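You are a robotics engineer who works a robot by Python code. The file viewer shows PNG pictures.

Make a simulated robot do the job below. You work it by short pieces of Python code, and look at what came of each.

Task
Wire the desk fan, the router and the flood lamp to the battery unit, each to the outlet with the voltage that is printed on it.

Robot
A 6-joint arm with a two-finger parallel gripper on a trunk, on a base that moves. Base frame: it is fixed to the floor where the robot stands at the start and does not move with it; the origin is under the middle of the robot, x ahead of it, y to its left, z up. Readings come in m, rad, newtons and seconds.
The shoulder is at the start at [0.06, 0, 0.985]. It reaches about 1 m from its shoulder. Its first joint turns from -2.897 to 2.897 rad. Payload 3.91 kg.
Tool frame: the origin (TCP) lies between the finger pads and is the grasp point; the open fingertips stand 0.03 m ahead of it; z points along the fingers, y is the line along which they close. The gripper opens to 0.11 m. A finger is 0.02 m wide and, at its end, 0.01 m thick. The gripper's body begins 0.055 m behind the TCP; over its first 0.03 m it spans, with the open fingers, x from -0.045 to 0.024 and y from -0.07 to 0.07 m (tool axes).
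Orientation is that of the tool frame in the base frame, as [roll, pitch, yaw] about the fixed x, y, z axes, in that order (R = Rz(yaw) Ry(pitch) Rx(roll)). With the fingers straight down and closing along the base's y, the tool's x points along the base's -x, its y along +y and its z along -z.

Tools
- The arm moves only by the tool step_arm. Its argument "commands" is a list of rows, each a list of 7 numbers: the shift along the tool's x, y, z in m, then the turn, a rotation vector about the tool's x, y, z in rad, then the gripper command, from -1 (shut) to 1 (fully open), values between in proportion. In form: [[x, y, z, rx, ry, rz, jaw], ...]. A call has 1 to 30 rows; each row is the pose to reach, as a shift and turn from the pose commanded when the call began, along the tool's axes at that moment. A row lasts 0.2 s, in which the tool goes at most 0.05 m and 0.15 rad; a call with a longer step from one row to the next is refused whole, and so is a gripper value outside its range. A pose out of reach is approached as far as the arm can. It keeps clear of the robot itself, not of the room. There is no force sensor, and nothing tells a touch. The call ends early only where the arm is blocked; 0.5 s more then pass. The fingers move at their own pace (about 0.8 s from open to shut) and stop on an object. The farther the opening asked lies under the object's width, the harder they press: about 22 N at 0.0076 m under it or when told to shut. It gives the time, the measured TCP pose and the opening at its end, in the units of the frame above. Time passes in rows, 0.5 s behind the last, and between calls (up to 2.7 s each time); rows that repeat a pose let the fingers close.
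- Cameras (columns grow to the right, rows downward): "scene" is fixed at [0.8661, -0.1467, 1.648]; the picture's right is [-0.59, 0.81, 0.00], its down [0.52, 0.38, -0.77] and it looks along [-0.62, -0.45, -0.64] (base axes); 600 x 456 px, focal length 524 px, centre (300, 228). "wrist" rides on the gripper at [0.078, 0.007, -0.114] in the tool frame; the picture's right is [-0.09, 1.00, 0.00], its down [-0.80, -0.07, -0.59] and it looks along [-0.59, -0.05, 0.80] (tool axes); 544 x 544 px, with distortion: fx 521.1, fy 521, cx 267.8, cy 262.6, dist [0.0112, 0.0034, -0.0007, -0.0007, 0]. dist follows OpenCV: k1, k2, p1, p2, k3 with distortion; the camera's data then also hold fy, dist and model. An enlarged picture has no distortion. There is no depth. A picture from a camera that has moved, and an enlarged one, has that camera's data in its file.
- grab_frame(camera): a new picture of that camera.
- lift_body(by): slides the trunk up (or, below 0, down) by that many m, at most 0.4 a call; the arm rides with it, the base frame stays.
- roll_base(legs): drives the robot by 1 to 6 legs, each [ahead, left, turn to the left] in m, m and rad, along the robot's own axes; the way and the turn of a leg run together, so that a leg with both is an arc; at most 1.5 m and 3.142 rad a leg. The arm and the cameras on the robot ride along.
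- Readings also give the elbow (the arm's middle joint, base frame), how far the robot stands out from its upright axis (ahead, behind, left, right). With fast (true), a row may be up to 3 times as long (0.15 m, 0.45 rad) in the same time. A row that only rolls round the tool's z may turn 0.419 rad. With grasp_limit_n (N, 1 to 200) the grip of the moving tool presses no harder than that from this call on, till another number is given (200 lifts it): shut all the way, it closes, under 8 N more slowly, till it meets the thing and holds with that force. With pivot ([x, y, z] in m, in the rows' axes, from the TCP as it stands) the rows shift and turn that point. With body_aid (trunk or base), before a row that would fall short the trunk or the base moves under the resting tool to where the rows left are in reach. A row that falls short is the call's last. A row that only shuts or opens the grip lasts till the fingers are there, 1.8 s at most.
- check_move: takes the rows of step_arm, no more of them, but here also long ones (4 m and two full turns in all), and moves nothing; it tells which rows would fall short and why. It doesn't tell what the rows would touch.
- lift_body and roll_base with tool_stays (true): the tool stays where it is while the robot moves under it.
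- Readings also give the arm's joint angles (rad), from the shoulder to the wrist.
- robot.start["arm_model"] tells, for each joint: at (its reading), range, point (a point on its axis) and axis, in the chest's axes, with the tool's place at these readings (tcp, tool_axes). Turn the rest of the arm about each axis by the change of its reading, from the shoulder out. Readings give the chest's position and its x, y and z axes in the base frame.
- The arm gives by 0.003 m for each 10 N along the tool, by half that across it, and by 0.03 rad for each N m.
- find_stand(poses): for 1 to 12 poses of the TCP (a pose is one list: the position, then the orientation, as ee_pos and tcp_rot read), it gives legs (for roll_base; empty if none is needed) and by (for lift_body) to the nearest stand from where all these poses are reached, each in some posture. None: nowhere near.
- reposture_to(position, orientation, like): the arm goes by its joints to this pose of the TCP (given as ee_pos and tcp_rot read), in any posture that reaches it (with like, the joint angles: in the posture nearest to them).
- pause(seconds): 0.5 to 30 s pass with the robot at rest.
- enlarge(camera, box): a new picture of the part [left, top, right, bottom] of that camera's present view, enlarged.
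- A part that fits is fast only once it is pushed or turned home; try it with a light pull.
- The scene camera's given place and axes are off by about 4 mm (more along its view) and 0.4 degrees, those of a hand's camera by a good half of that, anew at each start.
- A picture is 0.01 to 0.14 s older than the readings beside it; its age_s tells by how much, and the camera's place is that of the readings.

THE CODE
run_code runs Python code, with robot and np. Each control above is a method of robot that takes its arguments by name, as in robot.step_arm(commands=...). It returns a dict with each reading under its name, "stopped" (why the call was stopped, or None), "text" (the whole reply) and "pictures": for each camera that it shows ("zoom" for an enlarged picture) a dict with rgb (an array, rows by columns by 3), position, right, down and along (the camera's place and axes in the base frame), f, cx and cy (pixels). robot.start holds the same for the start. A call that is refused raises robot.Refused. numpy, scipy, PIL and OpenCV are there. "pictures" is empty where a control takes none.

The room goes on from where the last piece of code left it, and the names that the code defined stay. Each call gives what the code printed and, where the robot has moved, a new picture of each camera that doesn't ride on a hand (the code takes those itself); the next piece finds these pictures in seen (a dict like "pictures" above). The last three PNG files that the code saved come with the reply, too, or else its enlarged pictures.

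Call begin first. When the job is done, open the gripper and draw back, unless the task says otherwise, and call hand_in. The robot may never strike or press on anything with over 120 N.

Request:
begin()

```text
The code runs in /workdir/runs/start0.
time: 0.0
ee_pos: [0.1703, -0.3626, 1.2067]
tcp_rot: [3.141, 0.002, -3.101]
grip_width: 0.1099
joint angles: [1.101, 0.138, 0.0, 1.309, 0.0, 1.695, -1.141]
elbow: [0.063, -0.0074, 1.4161]
trunk travel left (down, up): [-0.4, 0.14]
robot x, y, heading: [0.0016, -0.001, -0.001]
stands out: [0.28, 0.28, 0.28, 0.434]
chest position: [0.0015, -0.0004, 0.9845]
chest axes: [[1.0, 0.0, 0.0002], [0.0, 1.0, 0.0009], [-0.0002, -0.0009, 1.0]]
at 0 s; pictures: scene
```

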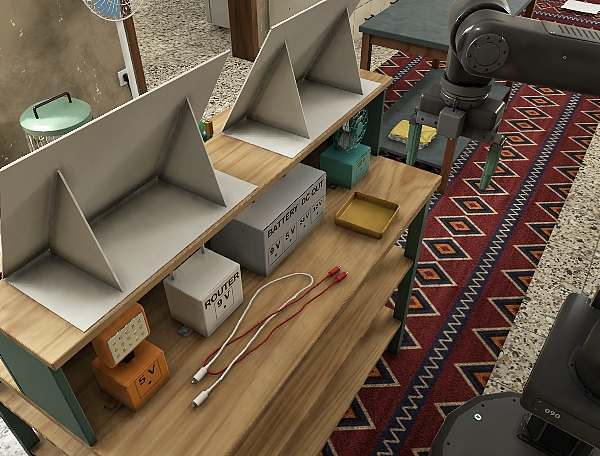

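```python
import json
print({k:v for k,v in robot.start.items() if k not in('pictures',)})
p=robot.start['pictures']['scene']
print({k:v for k,v in p.items() if k!='rgb'})
from PIL import Image
def save(pic,name):
    Image.fromarray(pic['rgb']).save(name)
z=robot.enlarge(camera='scene',box=[190,130,440,320]); save(z['pictures']['zoom'],'a.png')
z=robot.enlarge(camera='scene',box=[80,230,360,440]); save(z['pictures']['zoom'],'b.png')
w=robot.grab_frame(camera='wrist'); save(w['pictures']['wrist'],'c.png')
print({k:v for k,v in w['pictures']['wrist'].items() if k!='rgb'})
```

```text
{'stopped': None, 'text': 'time: 0.0\nee_pos: [0.1703, -0.3626, 1.2067]\ntcp_rot: [3.141, 0.002, -3.101]\ngrip_width: 0.1099\njoint angles: [1.101, 0.138, 0.0, 1.309, 0.0, 1.695, -1.141]\nelbow: [0.063, -0.0074, 1.4161]\ntrunk travel left (down, up): [-0.4, 0.14]\nrobot x, y, heading: [0.0016, -0.001, -0.001]\nstands out: [0.28, 0.28, 0.28, 0.434]\nchest position: [0.0015, -0.0004, 0.9845]\nchest axes: [[1.0, 0.0, 0.0002], [0.0, 1.0, 0.0009], [-0.0002, -0.0009, 1.0]]', 'time': 0.0, 'ee_pos': [0.1703, -0.3626, 1.2067], 'tcp_rot': [3.141, 0.002, -3.101], 'grip_width': 0.1099, 'joint angles': [1.101, 0.138, 0.0, 1.309, 0.0, 1.695, -1.141], 'elbow': [0.063, -0.0074, 1.4161], 'trunk travel left (down, up)': [-0.4, 0.14], 'robot x, y, heading': [0.0016, -0.001, -0.001], 'stands out': [0.28, 0.28, 0.28, 0.434], 'chest position': [0.0015, -0.0004, 0.9845], 'chest axes': [[1.0, 0.0, 0.0002], [0.0, 1.0, 0.0009], [-0.0002, -0.0009, 1.0]], 'arm_model': {'at': [1.10148, 0.1384, 0.0, 1.30935, 0.0, 1.69384, -1.14127], 'range': [[-2.86234, 2.86234], [-1.46608, 2.05949], [0.0, 0.0], [0.03491, 2.6529], [-2.86234, 2.86234], [-2.00713, 2.00713], [-3.00197, 3.00197]], 'point': [[0.0602, 0.0007, -0.1799], [0.0602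, 0.0008, 0.0001], [0.0683, -0.0149, 0.1279], [0.0647, -0.0075, 0.4329], [0.1192, -0.115, 0.3975], [0.171, -0.3611, 0.4278], [0.171, -0.3611, 0.3578]], 'axis': [[-0.0002, -0.0009, -1.0], [0.8919, 0.4523, -0.0006], [0.0, 0.0, 0.0], [0.8919, 0.4523, -0.0006], [0.4489, -0.885, 0.1235], [0.8919, 0.4523, -0.0006], [-0.0002, -0.0009, -1.0]], 'slides': [False, False, False, False, False, False, False], 'tcp': [0.171, -0.3613, 0.2228], 'tool_axes': [[-0.9992, -0.0397, 0.0003], [-0.0397, 0.9992, -0.0009], [-0.0002, -0.0009, -1.0]]}}
{'position': array([ 0.8661, -0.1467,  1.648 ]), 'right': array([-0.5909,  0.8067,  0.    ]), 'down': array([ 0.5195,  0.3806, -0.765 ]), 'along': array([-0.6172, -0.4521, -0.644 ]), 'f': 524.0, 'cx': 300.0, 'cy': 228.0, 'age_s': 0.056}
{'position': array([ 0.0925, -0.3608,  1.3191]), 'right': array([4.890e-02, 9.988e-01, 2.000e-04]), 'down': array([ 0.8027, -0.0394,  0.5951]), 'along': array([ 0.5944, -0.0289, -0.8036]), 'f': 521.1, 'cx': 267.8, 'cy': 262.6, 'fy': 521.0, 'dist': array([ 0.0112,  0.0034, -0.0007, -0.0007,  0.    ]), 'model': 'radial', 'age_s': 0.047}
at 0 s; pictures: a.png, b.png, c.png
```

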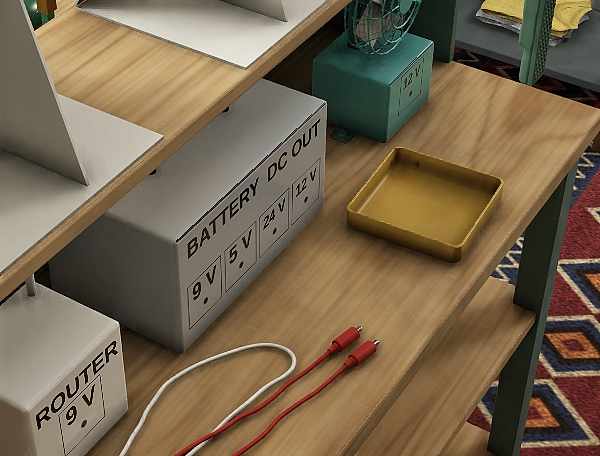

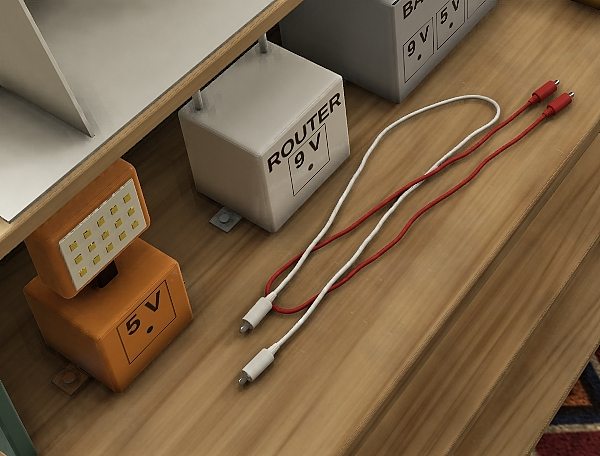

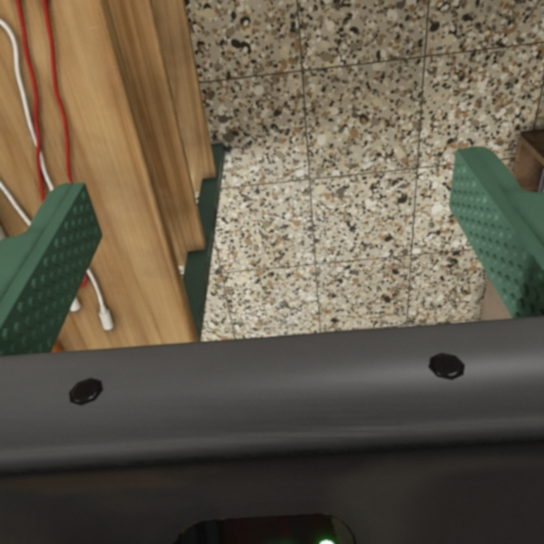

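```python
z=robot.enlarge(camera='scene',box=[150,70,300,184]); save(z['pictures']['zoom'],'a.png')
z=robot.enlarge(camera='scene',box=[300,60,460,200]); save(z['pictures']['zoom'],'b.png')
z=robot.enlarge(camera='scene',box=[0,250,280,456]); save(z['pictures']['zoom'],'c.png')
```

```text
at 0 s; pictures: a.png, b.png, c.png
```

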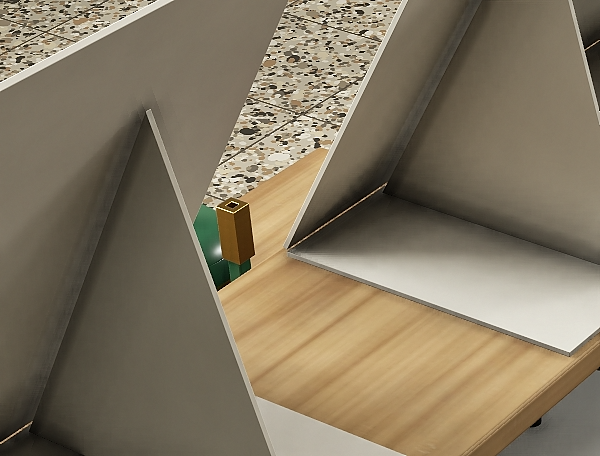

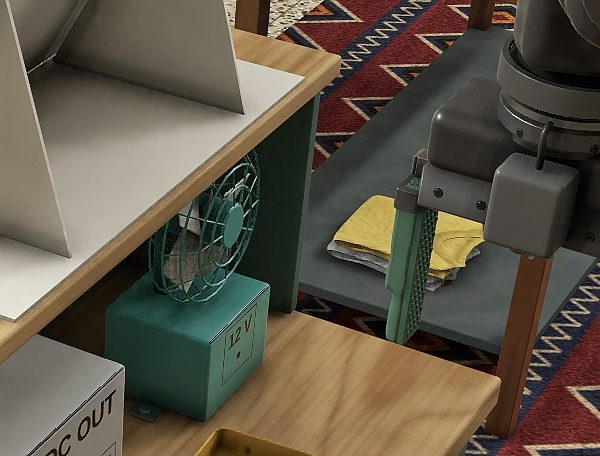

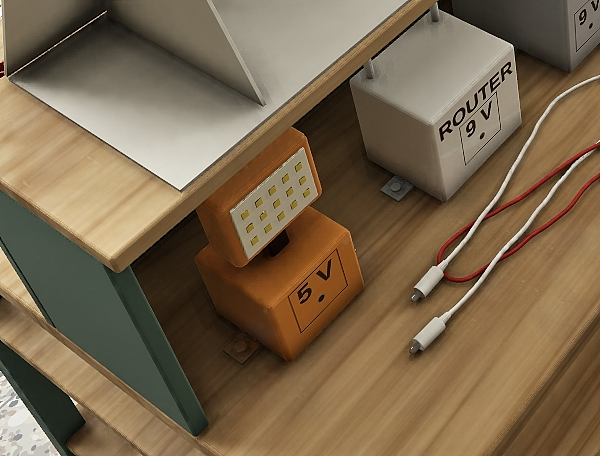

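```python
import cv2
from scipy.spatial.transform import Rotation as Rot
np.set_printoptions(precision=4,suppress=True,linewidth=150)
def ray(p,u,v):
    if 'dist' in p and p['dist'] is not None and np.any(np.array(p['dist'])!=0):
        K=np.array([[p['f'],0,p['cx']],[0,p.get('fy',p['f']),p['cy']],[0,0,1]])
        x,y=cv2.undistortPoints(np.array([[[u,v]]],float),K,np.array(p['dist']))[0,0]
    else:
        x=(u-p['cx'])/p['f']; y=(v-p['cy'])/p.get('fy',p['f'])
    d=np.array(p['along'])+x*np.array(p['right'])+y*np.array(p['down'])
    return np.array(p['position']),d/np.linalg.norm(d)
def proj(p,X):
    d=np.array(X)-np.array(p['position'])
    x=d@p['right']/(d@p['along']); y=d@p['down']/(d@p['along'])
    if 'dist' in p and p['dist'] is not None:
        k1,k2,p1,p2,k3=p['dist']; r2=x*x+y*y
        s=1+k1*r2+k2*r2*r2
        x,y=x*s+2*p1*x*y+p2*(r2+2*x*x), y*s+p1*(r2+2*y*y)+2*p2*x*y
    return np.array([p['cx']+p['f']*x,p['cy']+p.get('fy',p['f'])*y])
def onplane(p,u,v,val,ax=2):
    o,d=ray(p,u,v); return o+d*(val-o[ax])/d[ax]
def tri(*obs):
    A=np.zeros((3,3));b=np.zeros(3);rs=[]
    for p,u,v in obs:
        o,d=ray(p,u,v);M=np.eye(3)-np.outer(d,d);A+=M;b+=M@o;rs.append((o,M))
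    X=np.linalg.solve(A,b)
    return X,np.array([np.linalg.norm(M@(X-o)) for o,M in rs])
S0=robot.start['pictures']['scene']; W0=w['pictures']['wrist']
print(tri((S0,201,398),(W0,106,318)))
print(tri((S0,200,374),(W0,75,302)))
```

```text
(array([ 0.5497, -0.5974,  0.8101]), array([0.0009, 0.0009]))
(array([ 0.5169, -0.6298,  0.8149]), array([0.0025, 0.0025]))
at 0 s; pictures: none, as the robot has not moved
```

```python
for n,(u,v) in dict(w1=(201,398),w2=(200,374),r1=(334,271),r2=(340,277),wloop=(305,276),rloop=(207,371),bat_fl=(267,277),bat_fr=(325,215),rout_fl=(208,338),rout_fr=(243,303),lamp_fl=(135,413),lamp_fr=(170,379),fan_fl=(351,189),fan_fr=(369,173),corner=(440,176),edge=(232,456),tray1=(335,226),tray2=(380,239),tray3=(399,214),sidepanel=(93,445),sidepanel2=(378,155)).items():
    print(n,onplane(S0,u,v,0.803))
for z in (1.0,1.03,1.06,1.1):
    print(z,onplane(S0,54,364,z),onplane(S0,392,78,z))
```

```text
w1 [ 0.5469 -0.6023  0.803 ]
w2 [ 0.5115 -0.6396  0.803 ]
r1 [ 0.1333 -0.5873  0.803 ]
r2 [ 0.1413 -0.5658  0.803 ]
wloop [ 0.1854 -0.6313  0.803 ]
rloop [ 0.4989 -0.6336  0.803 ]
bat_fl [ 0.2385 -0.6986  0.803 ]
bat_fr [-0.0239 -0.7187  0.803 ]
rout_fl [ 0.4414 -0.6863  0.803 ]
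rout_fr [ 0.3294 -0.691   0.803 ]
lamp_fl [ 0.6371 -0.6752  0.803 ]
lamp_fr [ 0.5524 -0.6771  0.803 ]
fan_fl [-0.1607 -0.7252  0.803 ]
fan_fr [-0.2575 -0.7251  0.803 ]
corner [-0.3635 -0.5548  0.803 ]
edge [ 0.5941 -0.4851  0.803 ]
tray1 [-0.0021 -0.6735  0.803 ]
tray2 [-0.0256 -0.5576  0.803 ]
tray3 [-0.1404 -0.5666  0.803 ]
sidepanel [ 0.7178 -0.686   0.803 ]
sidepanel2 [-0.3564 -0.7521  0.803 ]
1.0 [ 0.7085 -0.7097  1.    ] [-0.4598 -0.7862  1.    ]
1.03 [ 0.7158 -0.6836  1.03  ] [-0.3985 -0.7566  1.03  ]
1.06 [ 0.7231 -0.6576  1.06  ] [-0.3371 -0.727   1.06  ]
1.1 [ 0.7328 -0.6228  1.1   ] [-0.2552 -0.6875  1.1   ]
at 0 s; pictures: none, as the robot has not moved
```

```python
def RfromRPY(r): return Rot.from_euler('xyz',r).as_matrix()
st={'r':robot.start}
st['p']=np.array(robot.start['ee_pos']); st['R']=RfromRPY(robot.start['tcp_rot']); st['jaw']=1.0
def meas():
    r=st['r']; return np.array(r['ee_pos']),RfromRPY(r['tcp_rot'])
def toolR(az,tilt,roll=0):
    # az: horizontal direction (deg) toward which the fingers lean / camera looks ; tilt from vertical (deg)
    a=np.radians(az);t=np.radians(tilt)
    f=np.array([np.cos(a),np.sin(a),0]);up=np.array([0,0,1.])
    z=f*np.sin(t)-up*np.cos(t); x=-f*np.cos(t)-up*np.sin(t); y=np.cross(z,x)
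    R=np.column_stack([x,y,z])
    return Rot.from_rotvec(f*np.radians(roll)).as_matrix()@R
def mkrows(wps,jaw,v,w):
    p0,R0=st['p'],st['R']; pa,Ra=p0,R0; out=[]
    for pb,Rb in wps:
        pb=np.array(pb,float)
        rv=Rot.from_matrix(Ra.T@Rb).as_rotvec()
        n=max(1,int(np.ceil(max(np.linalg.norm(pb-pa)/v,np.linalg.norm(rv)/w))))
        for i in range(1,n+1):
            s=i/n; out.append((pa+(pb-pa)*s,Ra@Rot.from_rotvec(rv*s).as_matrix()))
        pa,Ra=pb,Rb
    return out
def rel(poses,jaw):
    p0,R0=st['p'],st['R']
    return [[*map(float,R0.T@(p-p0)),*map(float,Rot.from_matrix(R0.T@R).as_rotvec()),float(jaw)] for p,R in poses]
def status():
    r=st['r']; p,R=meas()
    print('t',r['time'],'pos',p,'err',(p-st['p'])*1000,'rot err',np.degrees(Rot.from_matrix(R@st['R'].T).as_rotvec()),'grip',r['grip_width'],'q',r['joint angles'],'stop',r['stopped'])
def path(wps,jaw=None,v=0.04,w=0.12,hold=0,quiet=False,**kw):
    if jaw is None: jaw=st['jaw']
    poses=mkrows(wps,jaw,v,w); poses+= [poses[-1]]*hold
    while poses:
        ch,poses=poses[:20],poses[20:]
        r=robot.step_arm(commands=rel(ch,jaw),**kw); st['r']=r; st['jaw']=jaw
        if r['stopped']:
            print('STOPPED',r['text']); st['p'],st['R']=meas(); return False
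        st['p'],st['R']=ch[-1]
    if not quiet: status()
    return True
def move(p,R=None,**kw):
    return path([(p,st['R'] if R is None else R)],**kw)
def check(wps,v=0.1,w=0.3):
    poses=mkrows(wps,st['jaw'],v,w)
    r=robot.check_move(commands=rel(poses,st['jaw'])); print(r['text'])
def wrist(name=None,rot=True):
    p=robot.grab_frame(camera='wrist')['pictures']['wrist']
    if name: save(p,name)
    return p
def zoom(cam,box,name=None):
    p=robot.enlarge(camera=cam,box=[int(b) for b in box])['pictures']['zoom']
    if name: save(p,name)
    return p
check([([0.2,-0.42,1.08],toolR(-86,20))])
```

```text
every row is in reach
at 0 s; pictures: scene
```

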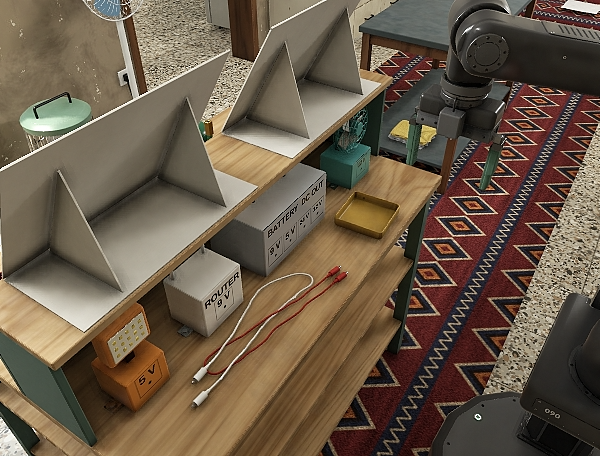

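```python
move([0.2,-0.42,1.08],toolR(-86,20))
W1=wrist('a.png')
```

```text
t 3.9 pos [ 0.2003 -0.4207  1.0806] err [ 0.3 -0.7  0.6] rot err [-0.2425  0.2304  0.1038] grip 0.1099 q [1.028, 0.199, 0.0, 1.674, -0.195, 0.963, 0.557] stop None
at 4 s; pictures: scene, a.png
```

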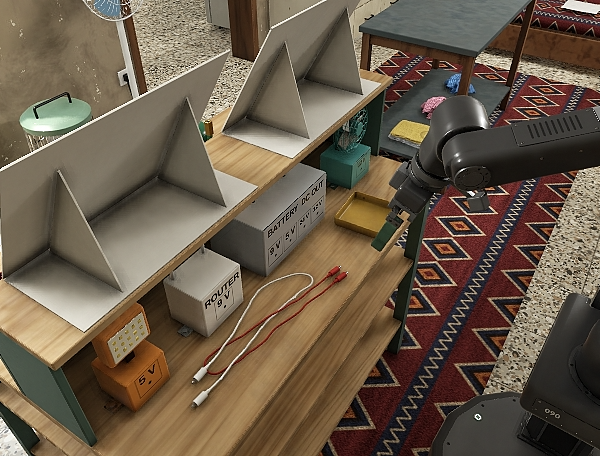

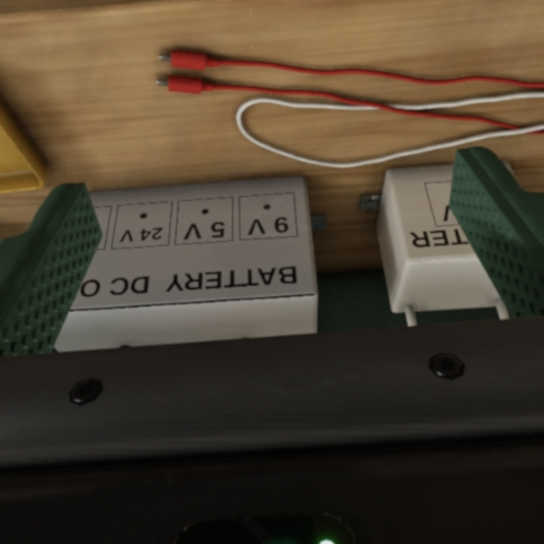

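```python
move([-0.15,-0.45,1.06],toolR(-86,22))
W2=wrist('a.png')
move([0.1,-0.45,1.06],toolR(-86,22))
W3=wrist('b.png')
move([0.5,-0.40,1.06],toolR(-86,22))
W4=wrist('c.png')
```

```text
t 6.9 pos [-0.1522 -0.4502  1.0608] err [-2.2 -0.2  0.8] rot err [-0.1138 -0.0392 -0.2514] grip 0.1099 q [1.948, 0.333, 0.0, 1.503, 0.195, 0.96, -0.527] stop None
t 9.6 pos [ 0.1002 -0.4512  1.0583] err [ 0.2 -1.2 -1.7] rot err [-0.1216  0.0765 -0.2984] grip 0.1099 q [1.302, 0.223, 0.0, 1.703, -0.105, 0.838, 0.26] stop None
t 12.9 pos [ 0.4997 -0.4005  1.0611] err [-0.3 -0.5  1.1] rot err [-0.1217  0.0764 -0.1838] grip 0.1099 q [0.525, 0.588, 0.0, 1.241, -0.358, 1.115, 1.107] stop None
at 13 s; pictures: scene, a.png, b.png, c.png
```

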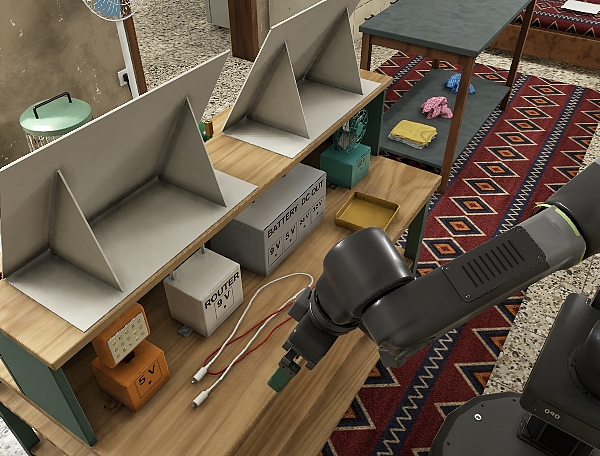

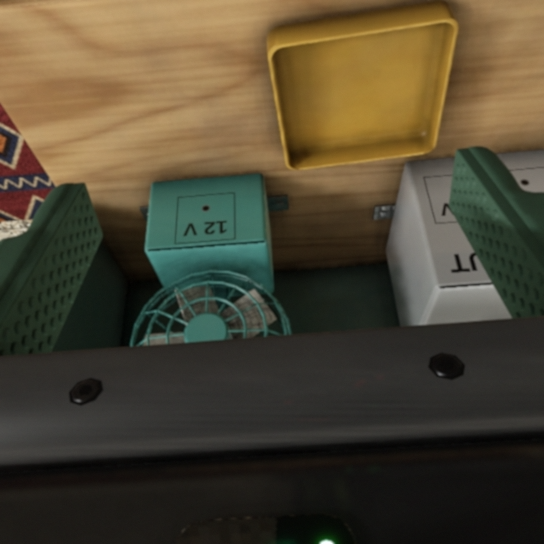

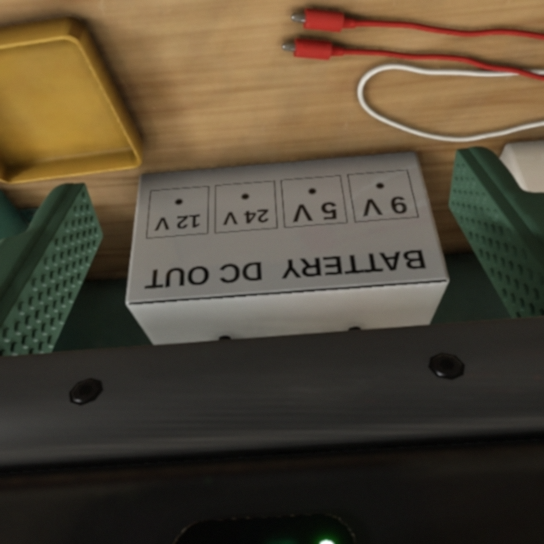

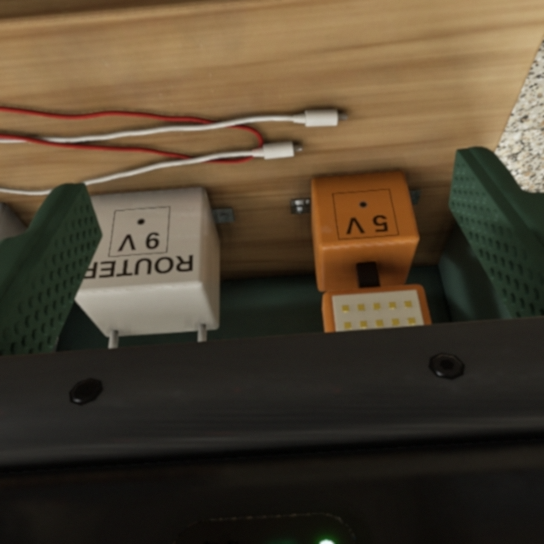

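```python
def saver(p,name):
    Image.fromarray(p['rgb'][::-1,::-1]).save(name)
wp=[([0.55,-0.2,1.0],toolR(-90,20)),([0.55,-0.15,0.80],toolR(-95,25))]
check(wp)
path(wp)
W5=wrist(); saver(W5,'a.png')
wp=[([0.45,-0.25,0.78],toolR(-135,30))]
check(wp)
```

```text
every row is in reach
t 15.9 pos [ 0.5488 -0.149   0.8003] err [-1.2  1.   0.3] rot err [0.0921 0.1794 0.0547] grip 0.1099 q [0.023, 0.899, 0.0, 1.66, -0.679, 0.737, 2.18] stop None
every row is in reach
at 16 s; pictures: scene, a.png
```

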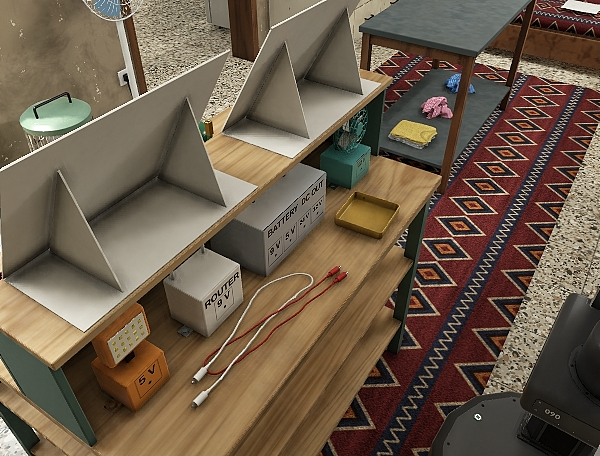

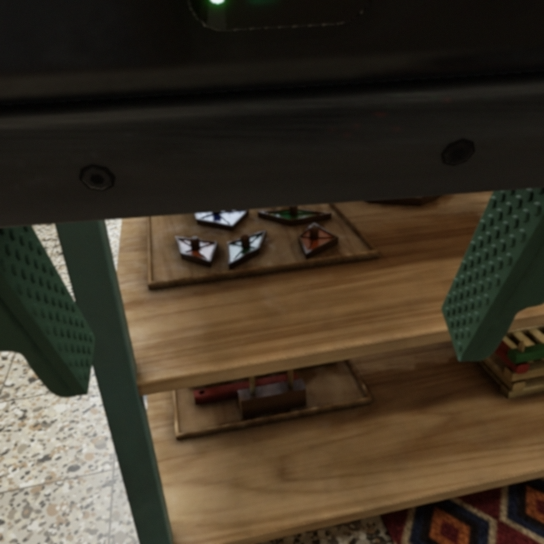

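```python
move([0.55,-0.17,0.80],toolR(-100,38))
W6=wrist(); saver(W6,'a.png')
wp=[([0.45,-0.25,0.80],toolR(-130,40))]
check(wp)
path(wp)
W7=wrist(); saver(W7,'b.png')
```

```text
t 17.1 pos [ 0.5486 -0.1699  0.7992] err [-1.4  0.1 -0.8] rot err [ 0.2901 -0.0786 -0.0516] grip 0.1099 q [0.01, 0.963, 0.0, 1.639, -0.887, 0.892, 2.435] stop None
every row is in reach
t 18.5 pos [ 0.4514 -0.2485  0.8012] err [1.4 1.5 1.2] rot err [0.2032 0.3214 0.0464] grip 0.1099 q [0.204, 0.955, 0.0, 1.667, -0.717, 1.035, 2.602] stop None
at 19 s; pictures: scene, a.png, b.png
```

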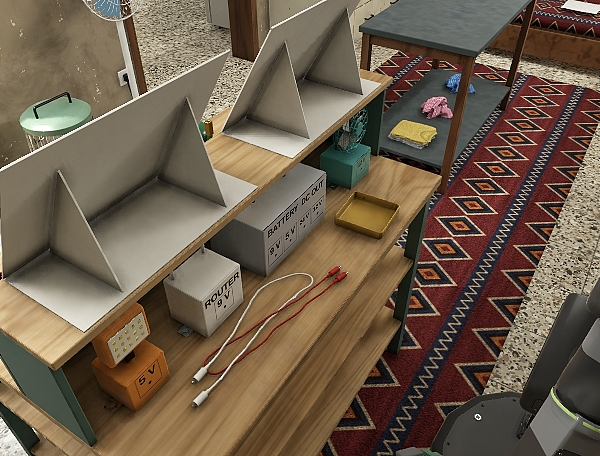

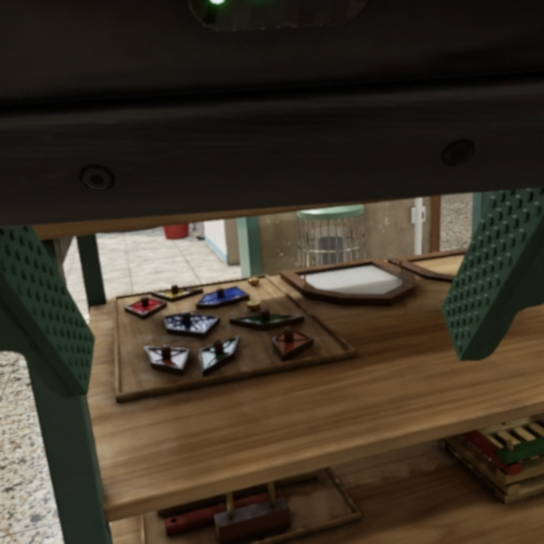

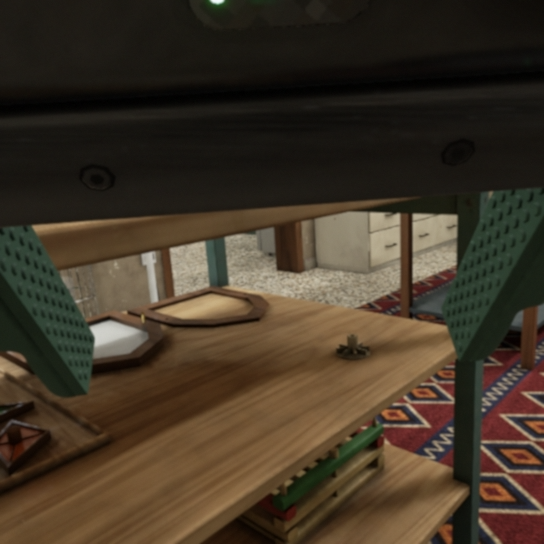

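```python
wp=[([0.55,-0.2,0.9],toolR(-100,25)),([0.5,-0.3,1.15],toolR(-90,25)),([0.3,-0.40,1.45],toolR(-90,30))]
check(wp)
path(wp)
W8=wrist(); saver(W8,'a.png')
```

```text
every row is in reach
t 24.5 pos [ 0.2996 -0.401   1.4516] err [-0.4 -1.   1.6] rot err [ 0.0344  0.1286 -0.1772] grip 0.1099 q [0.735, 0.328, 0.0, 0.517, -0.405, 1.904, 0.628] stop None
at 24 s; pictures: scene, a.png
```

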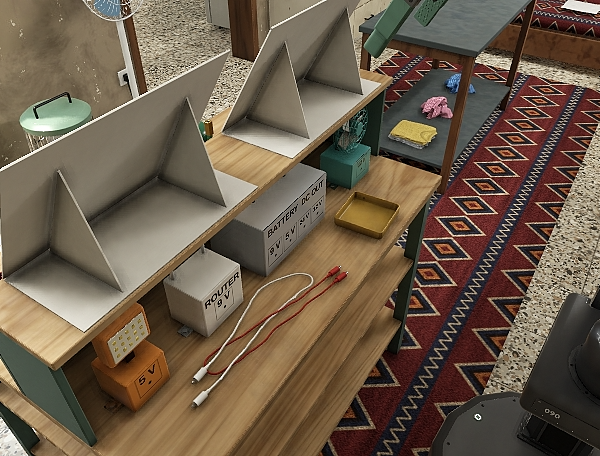

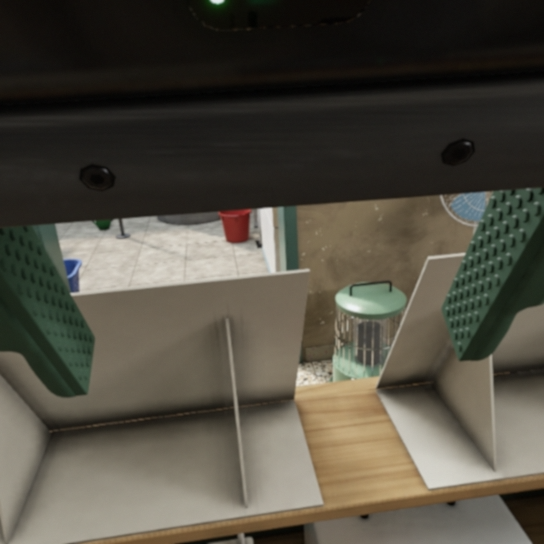

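```python
print(tri((S0,230,52),(W8,543-309,543-269)))
print(tri((S0,257,186),(W8,543-323,543-505)))
print(tri((S0,271,28),(W8,543-428,543-256)))
print(tri((S0,292,157),(W8,543-428,543-488)))
print(tri((S0,222,133),(W8,543-378,543-390)))
for wp in ([([0.3,-0.5,1.5],toolR(-90,20)),([0.2,-0.75,1.45],toolR(-90,10))],):
    check(wp)
print(robot.find_stand(poses=[[0.15,-0.9,1.42,*Rot.from_matrix(toolR(-90,0)).as_euler('xyz')]]))
```

```text
(array([ 0.2442, -0.747 ,  1.3115]), array([0.0012, 0.0012]))
(array([ 0.2393, -0.7077,  1.0473]), array([0.0035, 0.0035]))
(array([ 0.1212, -0.7577,  1.3131]), array([0.0001, 0.0001]))
(array([ 0.1181, -0.7135,  1.0505]), array([0.0027, 0.0027]))
(array([ 0.1227, -0.9103,  1.0438]), array([0.0019, 0.0019]))
would fall short: row 1, 2, 3, 4, 5 (row 1: joint 5 at its end (1 is at the shoulder); short by 0.03 m and 0.052 rad; no clear posture reaches the last pose from here; with body_aid the robot looks for a place from which the rows are in reach)
{'stopped': None, 'text': 'legs: None\nby: None', 'legs': None, 'by': None, 'pictures': {}}
at 24 s; pictures: scene
```

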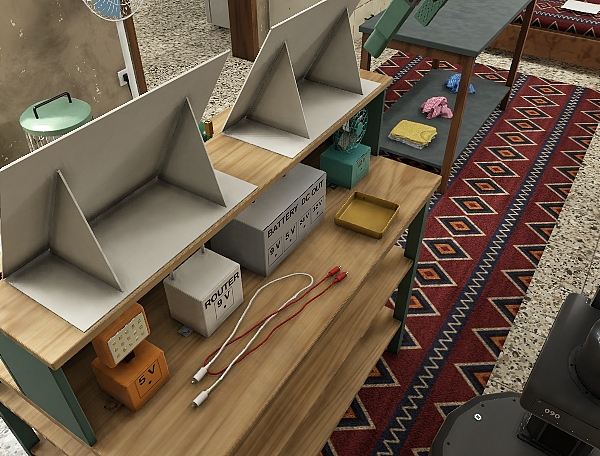

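```python
wp=[([0.4,-0.3,1.35],toolR(-45,32))]
check(wp); path(wp)
P1=wrist(); saver(P1,'a.png')
wp=[([0.45,-0.15,1.35],toolR(0,32))]
check(wp); path(wp)
P2=wrist(); saver(P2,'b.png')
wp=[([0.45,-0.0,1.35],toolR(45,32))]
check(wp); path(wp)
P3=wrist(); saver(P3,'c.png')
```

```text
every row is in reach
t 26.4 pos [ 0.3983 -0.2983  1.3493] err [-1.7  1.7 -0.7] rot err [-0.1496  0.0282  0.1392] grip 0.1099 q [0.511, 0.093, 0.0, 1.07, -0.148, 1.436, 0.25] stop None
every row is in reach
t 28.9 pos [ 0.4512 -0.15    1.3492] err [ 1.2  0.  -0.8] rot err [ 0.0287 -0.0857 -0.1305] grip 0.1099 q [0.284, 0.031, 0.0, 1.075, 0.148, 1.492, -0.251] stop None
every row is in reach
t 30.8 pos [0.4509 0.     1.3502] err [0.9 0.  0.2] rot err [ 0.0057 -0.1153 -0.2092] grip 0.1099 q [0.052, 0.035, 0.0, 1.033, 0.405, 1.665, -0.712] stop None
at 31 s; pictures: scene, a.png, b.png, c.png
```

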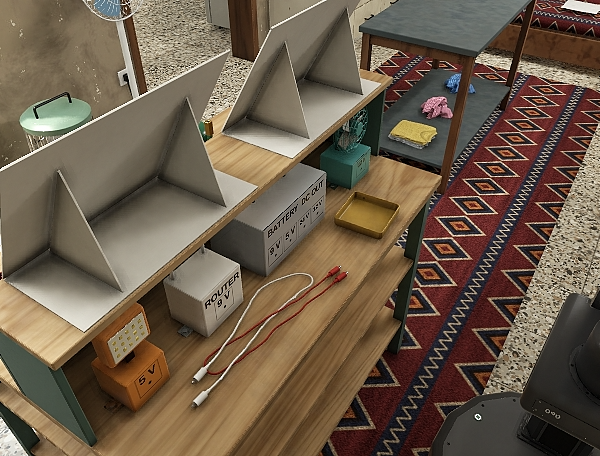

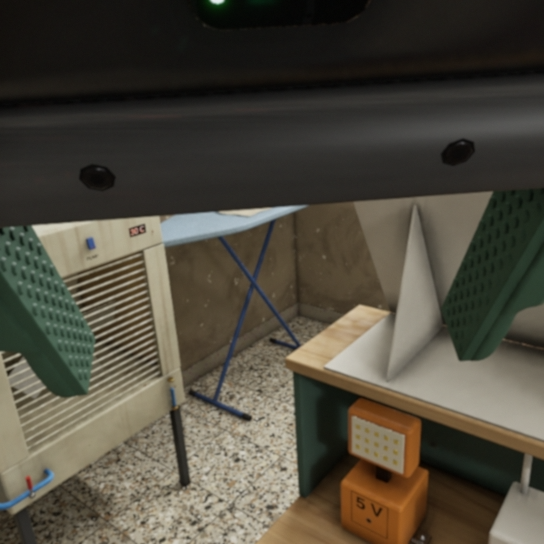

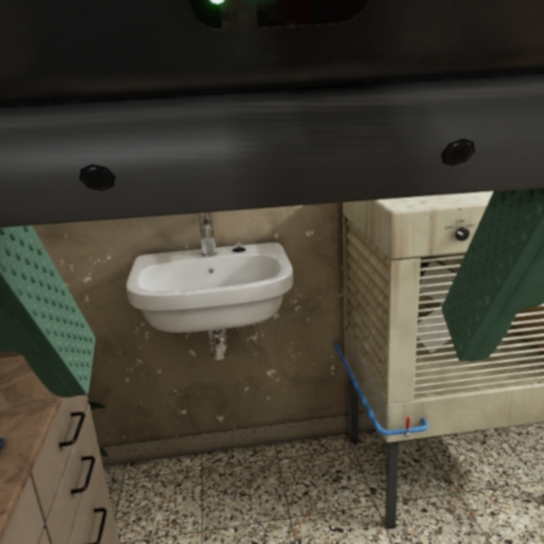

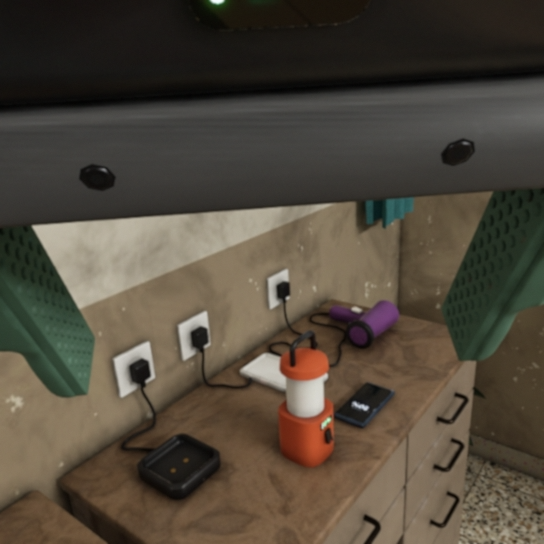

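```python
print(onplane(P2,543-392,543-528,0),onplane(P1,543-185,543-485,0),onplane(P2,543-118,543-540,0),onplane(P2,543-200,543-452,0))
wp=[([0.4,0.15,1.35],toolR(85,25))]
check(wp); path(wp)
P4=wrist(); saver(P4,'a.png')
wp=[([0.25,0.3,1.35],toolR(125,25))]
check(wp); path(wp)
P5=wrist(); saver(P5,'b.png')
wp=[([0.05,0.36,1.35],toolR(170,32))]
check(wp); path(wp)
P6=wrist(); saver(P6,'c.png')
```

```text
[ 1.5919 -0.5609  0.    ] [ 1.615  -1.1002  0.    ] [1.6525 0.339  0.    ] [2.0499 0.0927 0.    ]
every row is in reach
t 32.5 pos [0.399  0.1532 1.3498] err [-1.   3.2 -0.2] rot err [-0.1304  0.0423  0.0179] grip 0.1099 q [-0.375, 0.079, 0.0, 0.956, 0.407, 1.874, -0.941] stop None
every row is in reach
t 34.3 pos [0.2489 0.3015 1.3489] err [-1.1  1.5 -1.1] rot err [-0.2337  0.0011 -0.056 ] grip 0.1099 q [-0.944, 0.068, 0.0, 0.962, 0.44, 1.93, -1.04] stop None
every row is in reach
t 36.7 pos [0.0509 0.3628 1.3512] err [0.9 2.8 1.2] rot err [-0.0634 -0.1927 -0.0661] grip 0.1099 q [-1.443, 0.11, 0.0, 0.927, 0.618, 1.993, -1.23] stop None
at 37 s; pictures: scene, a.png, b.png, c.png
```

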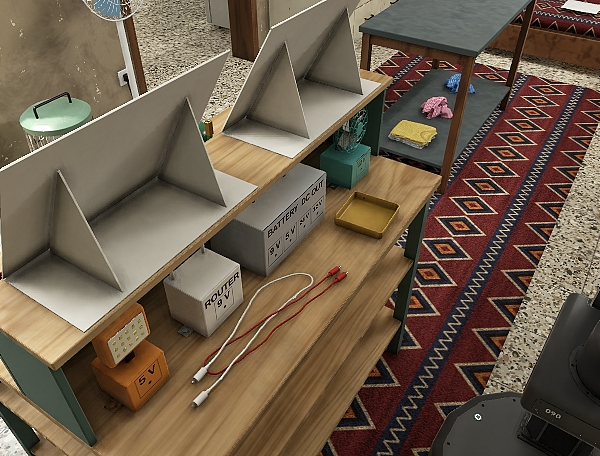

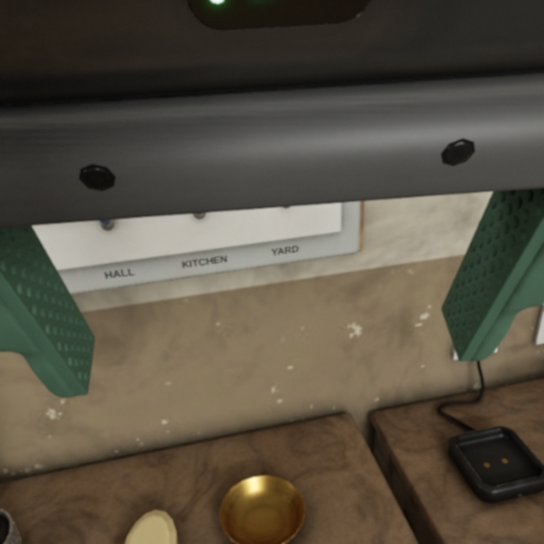

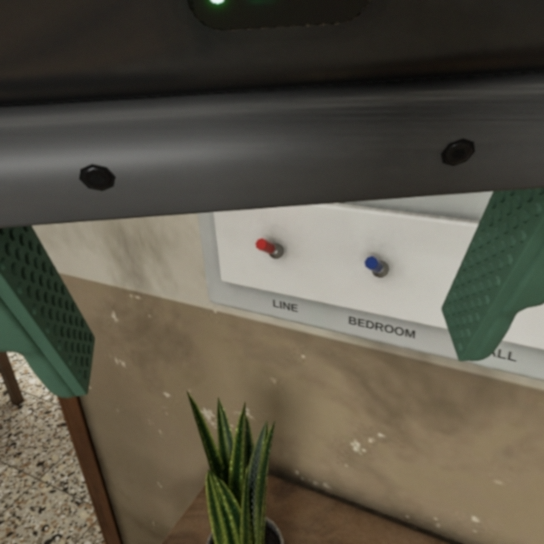

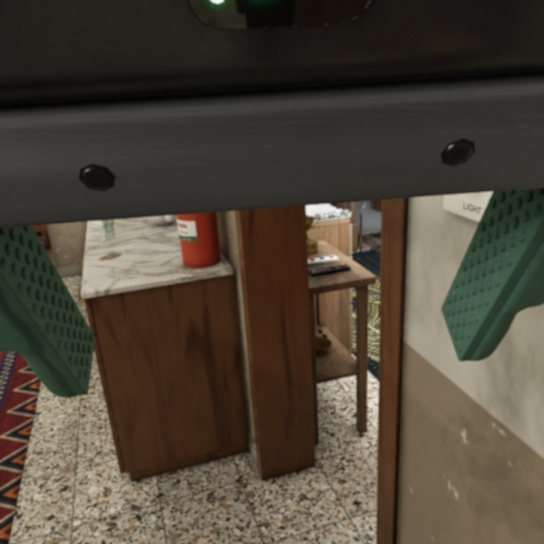

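```python
wp=[([0.25,0.27,1.3],toolR(110,5))]
check(wp); path(wp)
P7=wrist(); saver(P7,'a.png')
wp=[([0.42,0.1,1.3],toolR(60,0))]
check(wp); path(wp)
P8=wrist(); saver(P8,'b.png')
wp=[([0.45,-0.1,1.3],toolR(-15,10))]
check(wp); path(wp)
P9=wrist(); saver(P9,'c.png')
```

```text
every row is in reach
t 39.7 pos [0.2525 0.2692 1.3   ] err [ 2.5 -0.8  0. ] rot err [ 0.1356  0.0853 -0.0124] grip 0.1099 q [-1.108, 0.024, 0.0, 1.15, 0.068, 1.904, -0.787] stop None
every row is in reach
t 41.9 pos [0.423  0.1006 1.2985] err [ 3.   0.6 -1.5] rot err [ 0.1528  0.1493 -0.2064] grip 0.1099 q [-0.442, 0.155, 0.0, 1.037, 0.003, 1.951, -0.602] stop None
every row is in reach
t 45.2 pos [ 0.451  -0.0992  1.3004] err [1.  0.8 0.4] rot err [ 0.0607  0.312  -0.3359] grip 0.1099 q [0.07, 0.138, 0.0, 1.066, -0.035, 1.77, 0.187] stop None
at 45 s; pictures: scene, a.png, b.png, c.png
```

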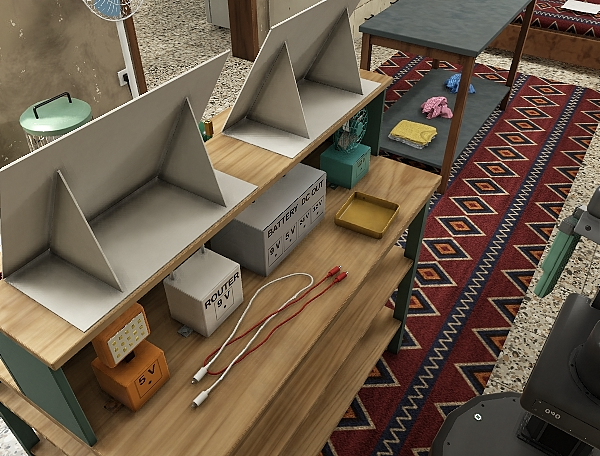

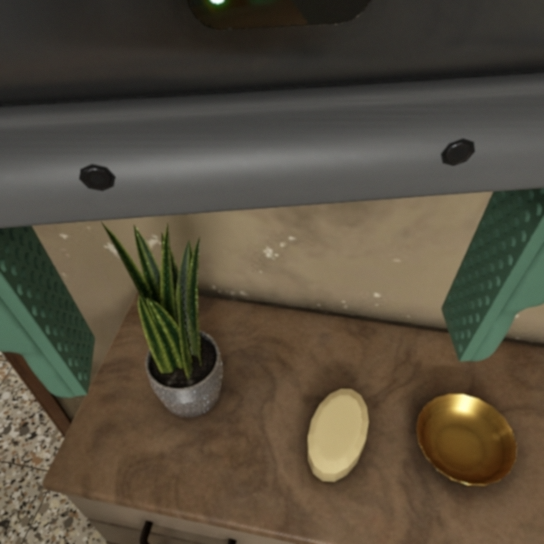

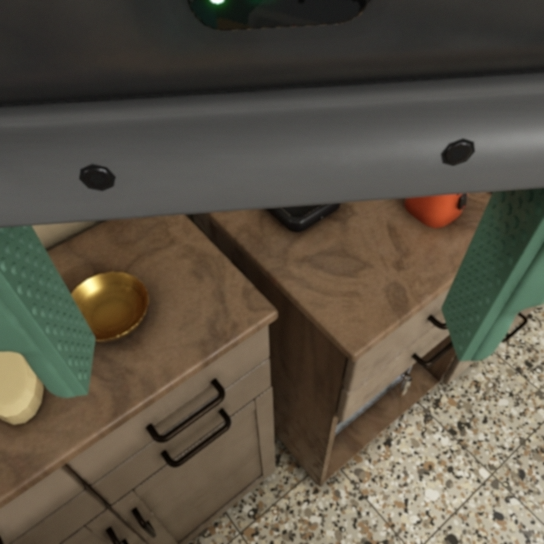

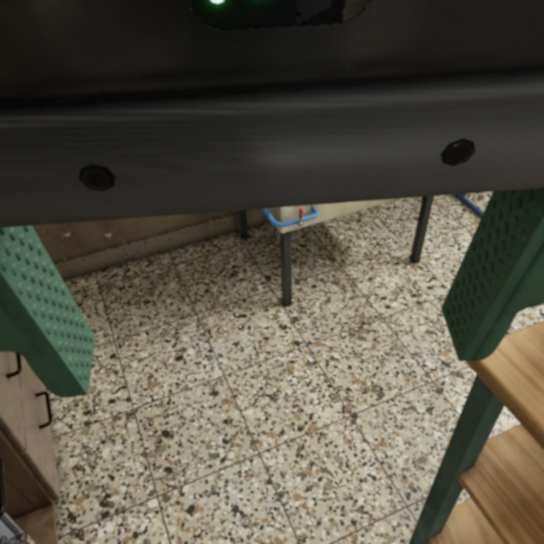

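```python
print(onplane(P8,543-320,543-486,0),onplane(P9,543-286,543-305,0),onplane(P9,543-416,543-262,0),onplane(P9,543-470,543-366,0.803),onplane(P9,543-55,543-500,0.0))
wp=[([0.35,-0.25,1.3],toolR(-60,15))]
path(wp)
def sync(r):
    st['r']=r; st['p'],st['R']=meas(); print(r['text'])
r=robot.roll_base(legs=[[0.75,-0.06,0]]); sync(r)
Q=wrist(); saver(Q,'a.png')
```

```text
[0.6853 0.2799 0.    ] [ 1.5986 -0.5479  0.    ] [ 1.6325 -1.1183  0.    ] [ 0.6851 -0.47    0.803 ] [1.1471 0.297  0.    ]
t 47.1 pos [ 0.3523 -0.2492  1.3018] err [2.3 0.8 1.8] rot err [ 0.0561 -0.0055 -0.0139] grip 0.1099 q [0.459, 0.058, 0.0, 1.171, -0.143, 1.693, 0.555] stop None
time: 51.2
ee_pos: [1.1015, -0.3074, 1.3011]
tcp_rot: [3.142, 0.261, 2.096]
grip_width: 0.1099
joint angles: [0.457, 0.058, 0.0, 1.171, -0.145, 1.693, 0.555]
elbow: [0.7904, -0.0487, 1.4165]
trunk travel left (down, up): [-0.4, 0.14]
robot x, y, heading: [0.7512, -0.0622, 0.003]
stands out: [0.418, 0.28, 0.28, 0.296]
chest position: [0.7494, -0.0609, 0.9859]
chest axes: [[1.0, 0.0009, 0.0002], [-0.0009, 1.0, 0.0004], [-0.0002, -0.0004, 1.0]]
at 51 s; pictures: scene, a.png
```

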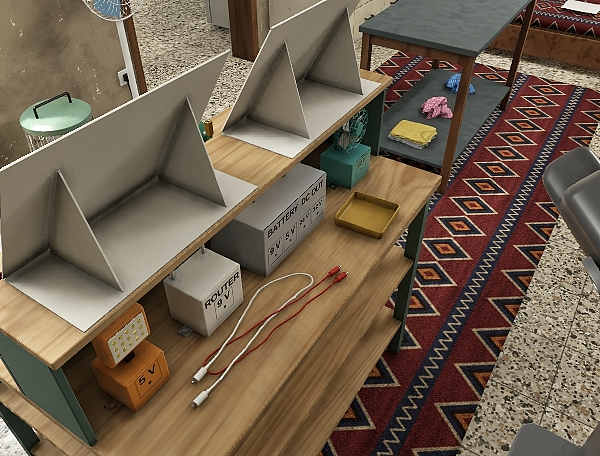

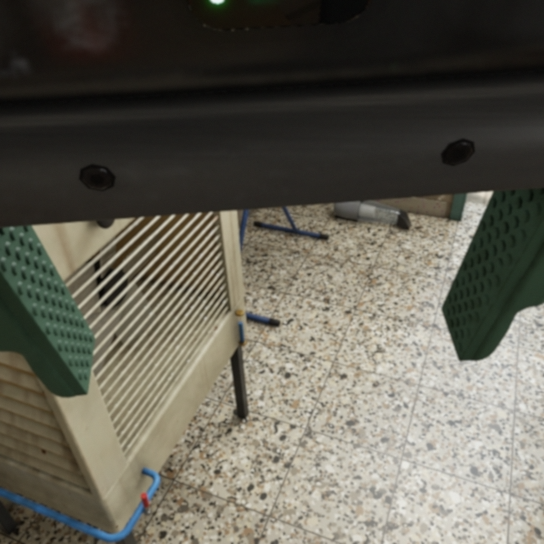

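```python
wp=[([0.85,-0.45,1.3],toolR(-110,15))]
check(wp); path(wp)
r=robot.roll_base(legs=[[0.36,-0.12,0]]); sync(r)
Q1=wrist(); saver(Q1,'a.png')
```

```text
every row is in reach
t 53.6 pos [ 0.851  -0.4552  1.2992] err [ 1.  -5.2 -0.8] rot err [-0.0408 -0.079   0.2683] grip 0.1099 q [1.216, 0.091, 0.0, 1.148, -0.171, 1.698, 0.661] stop None
time: 56.2
ee_pos: [1.2072, -0.5732, 1.3006]
tcp_rot: [-3.14, 0.261, 1.221]
grip_width: 0.1099
joint angles: [1.215, 0.089, 0.0, 1.148, -0.171, 1.7, 0.663]
elbow: [1.1618, -0.1695, 1.4187]
trunk travel left (down, up): [-0.4, 0.14]
robot x, y, heading: [1.1077, -0.1846, 0.0]
stands out: [0.28, 0.28, 0.28, 0.432]
chest position: [1.1072, -0.1812, 0.9845]
chest axes: [[1.0, -0.0018, 0.0003], [0.0018, 1.0, 0.0008], [-0.0003, -0.0008, 1.0]]
at 56 s; pictures: scene, a.png
```

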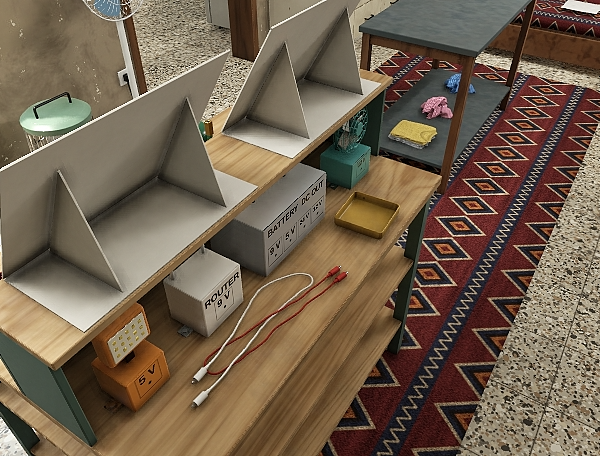

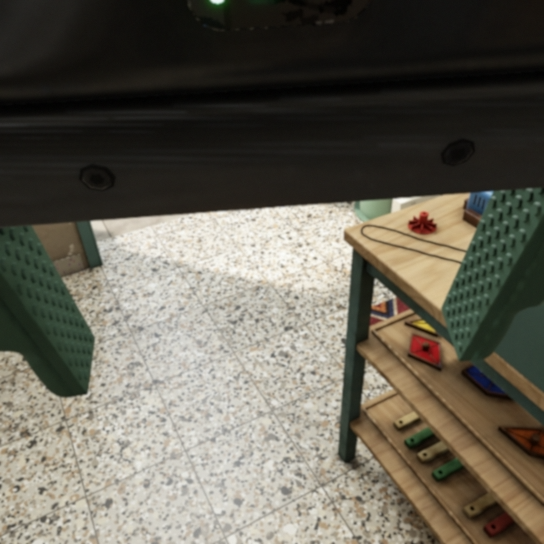

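```python
print(onplane(Q1,543-345,543-460,0),onplane(Q1,543-345,543-232,0.803))
wp=[([1.1,-0.85,1.2],toolR(-145,22))]
check(wp); path(wp)
Q2=wrist(); saver(Q2,'a.png')
```

```text
[ 0.7195 -1.2023 -0.    ] [ 0.76   -1.2293  0.803 ]
every row is in reach
t 58.3 pos [ 1.0983 -0.8519  1.1993] err [-1.7 -1.9 -0.7] rot err [ 0.0685  0.0497 -0.1984] grip 0.1099 q [1.48, 0.775, 0.0, 0.538, -0.333, 1.625, 1.0] stop None
at 58 s; pictures: scene, a.png
```

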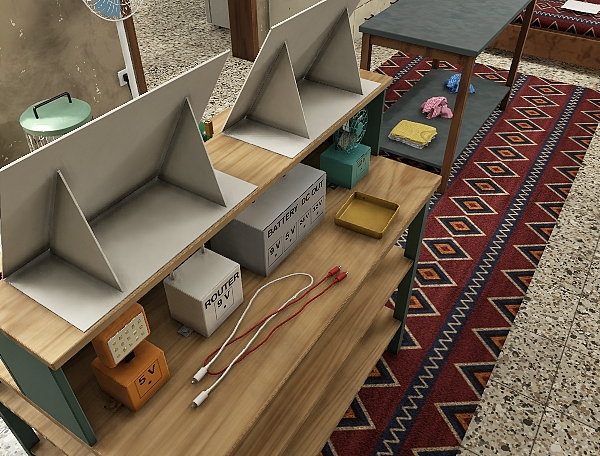

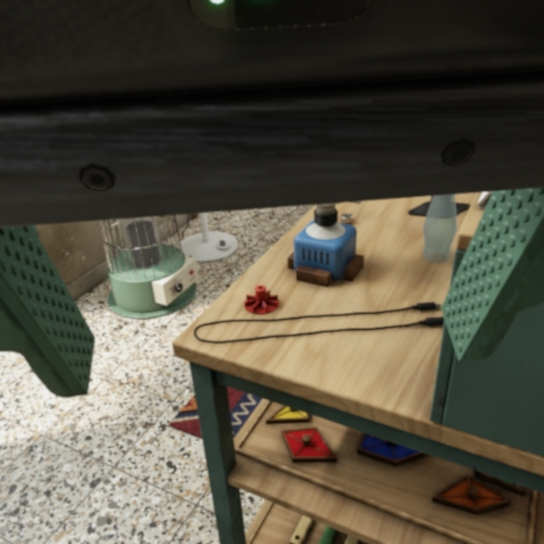

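```python
Z=zoom('wrist',[80,170,200,290]); saver(Z,'a.png')
Z2=zoom('wrist',[80,130,380,430]); saver(Z2,'b.png')
for u,v in [(426,306),(434,322),(196,333),(260,305),(175,347),(435,422),(440,260)]:
    print(onplane(Q2,543-u,543-v,0.808))
```

```text
[ 0.5023 -0.941   0.808 ]
[ 0.5382 -0.9184  0.808 ]
[ 0.7264 -1.2195  0.808 ]
[ 0.6194 -1.1734  0.808 ]
[ 0.767  -1.2261  0.808 ]
[ 0.7328 -0.8629  0.808 ]
[ 0.3482 -0.961   0.808 ]
at 58 s; pictures: a.png, b.png
```

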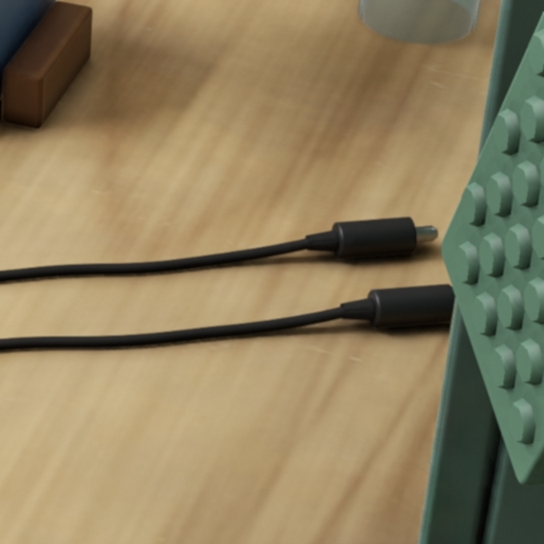

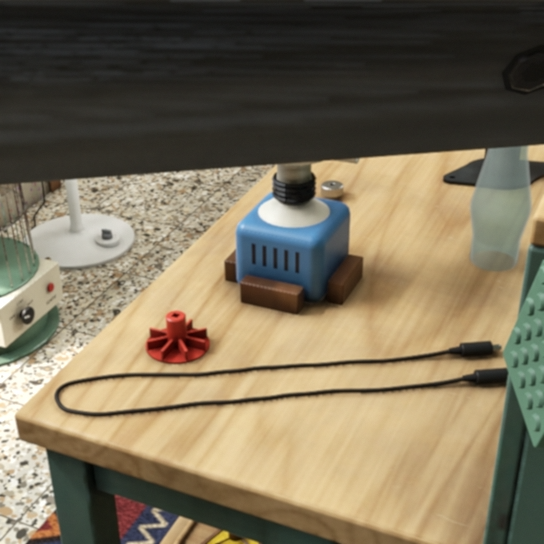

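```python
path([([1.02,-0.58,1.22],toolR(-150,15))])
r=robot.roll_base(legs=[[0.04,-0.1,0],[0.0,-0.55,0]]); sync(r)
Q3=wrist(); saver(Q3,'a.png')
```

```text
t 60.3 pos [ 1.0174 -0.5803  1.2185] err [-2.6 -0.3 -1.5] rot err [-0.2447  0.1364  0.1763] grip 0.1099 q [1.672, 0.159, 0.0, 1.312, -0.215, 1.511, 0.939] stop None
time: 64.2
ee_pos: [1.0588, -1.2189, 1.2204]
tcp_rot: [3.138, 0.264, 0.528]
grip_width: 0.1099
joint angles: [1.674, 0.157, 0.0, 1.312, -0.211, 1.513, 0.937]
elbow: [1.2044, -0.8389, 1.4159]
trunk travel left (down, up): [-0.4, 0.14]
robot x, y, heading: [1.1484, -0.8241, 0.0]
stands out: [0.28, 0.28, 0.28, 0.465]
chest position: [1.1464, -0.8211, 0.985]
chest axes: [[1.0, 0.0011, 0.0007], [-0.0011, 1.0, 0.0005], [-0.0007, -0.0005, 1.0]]
at 64 s; pictures: scene, a.png
```

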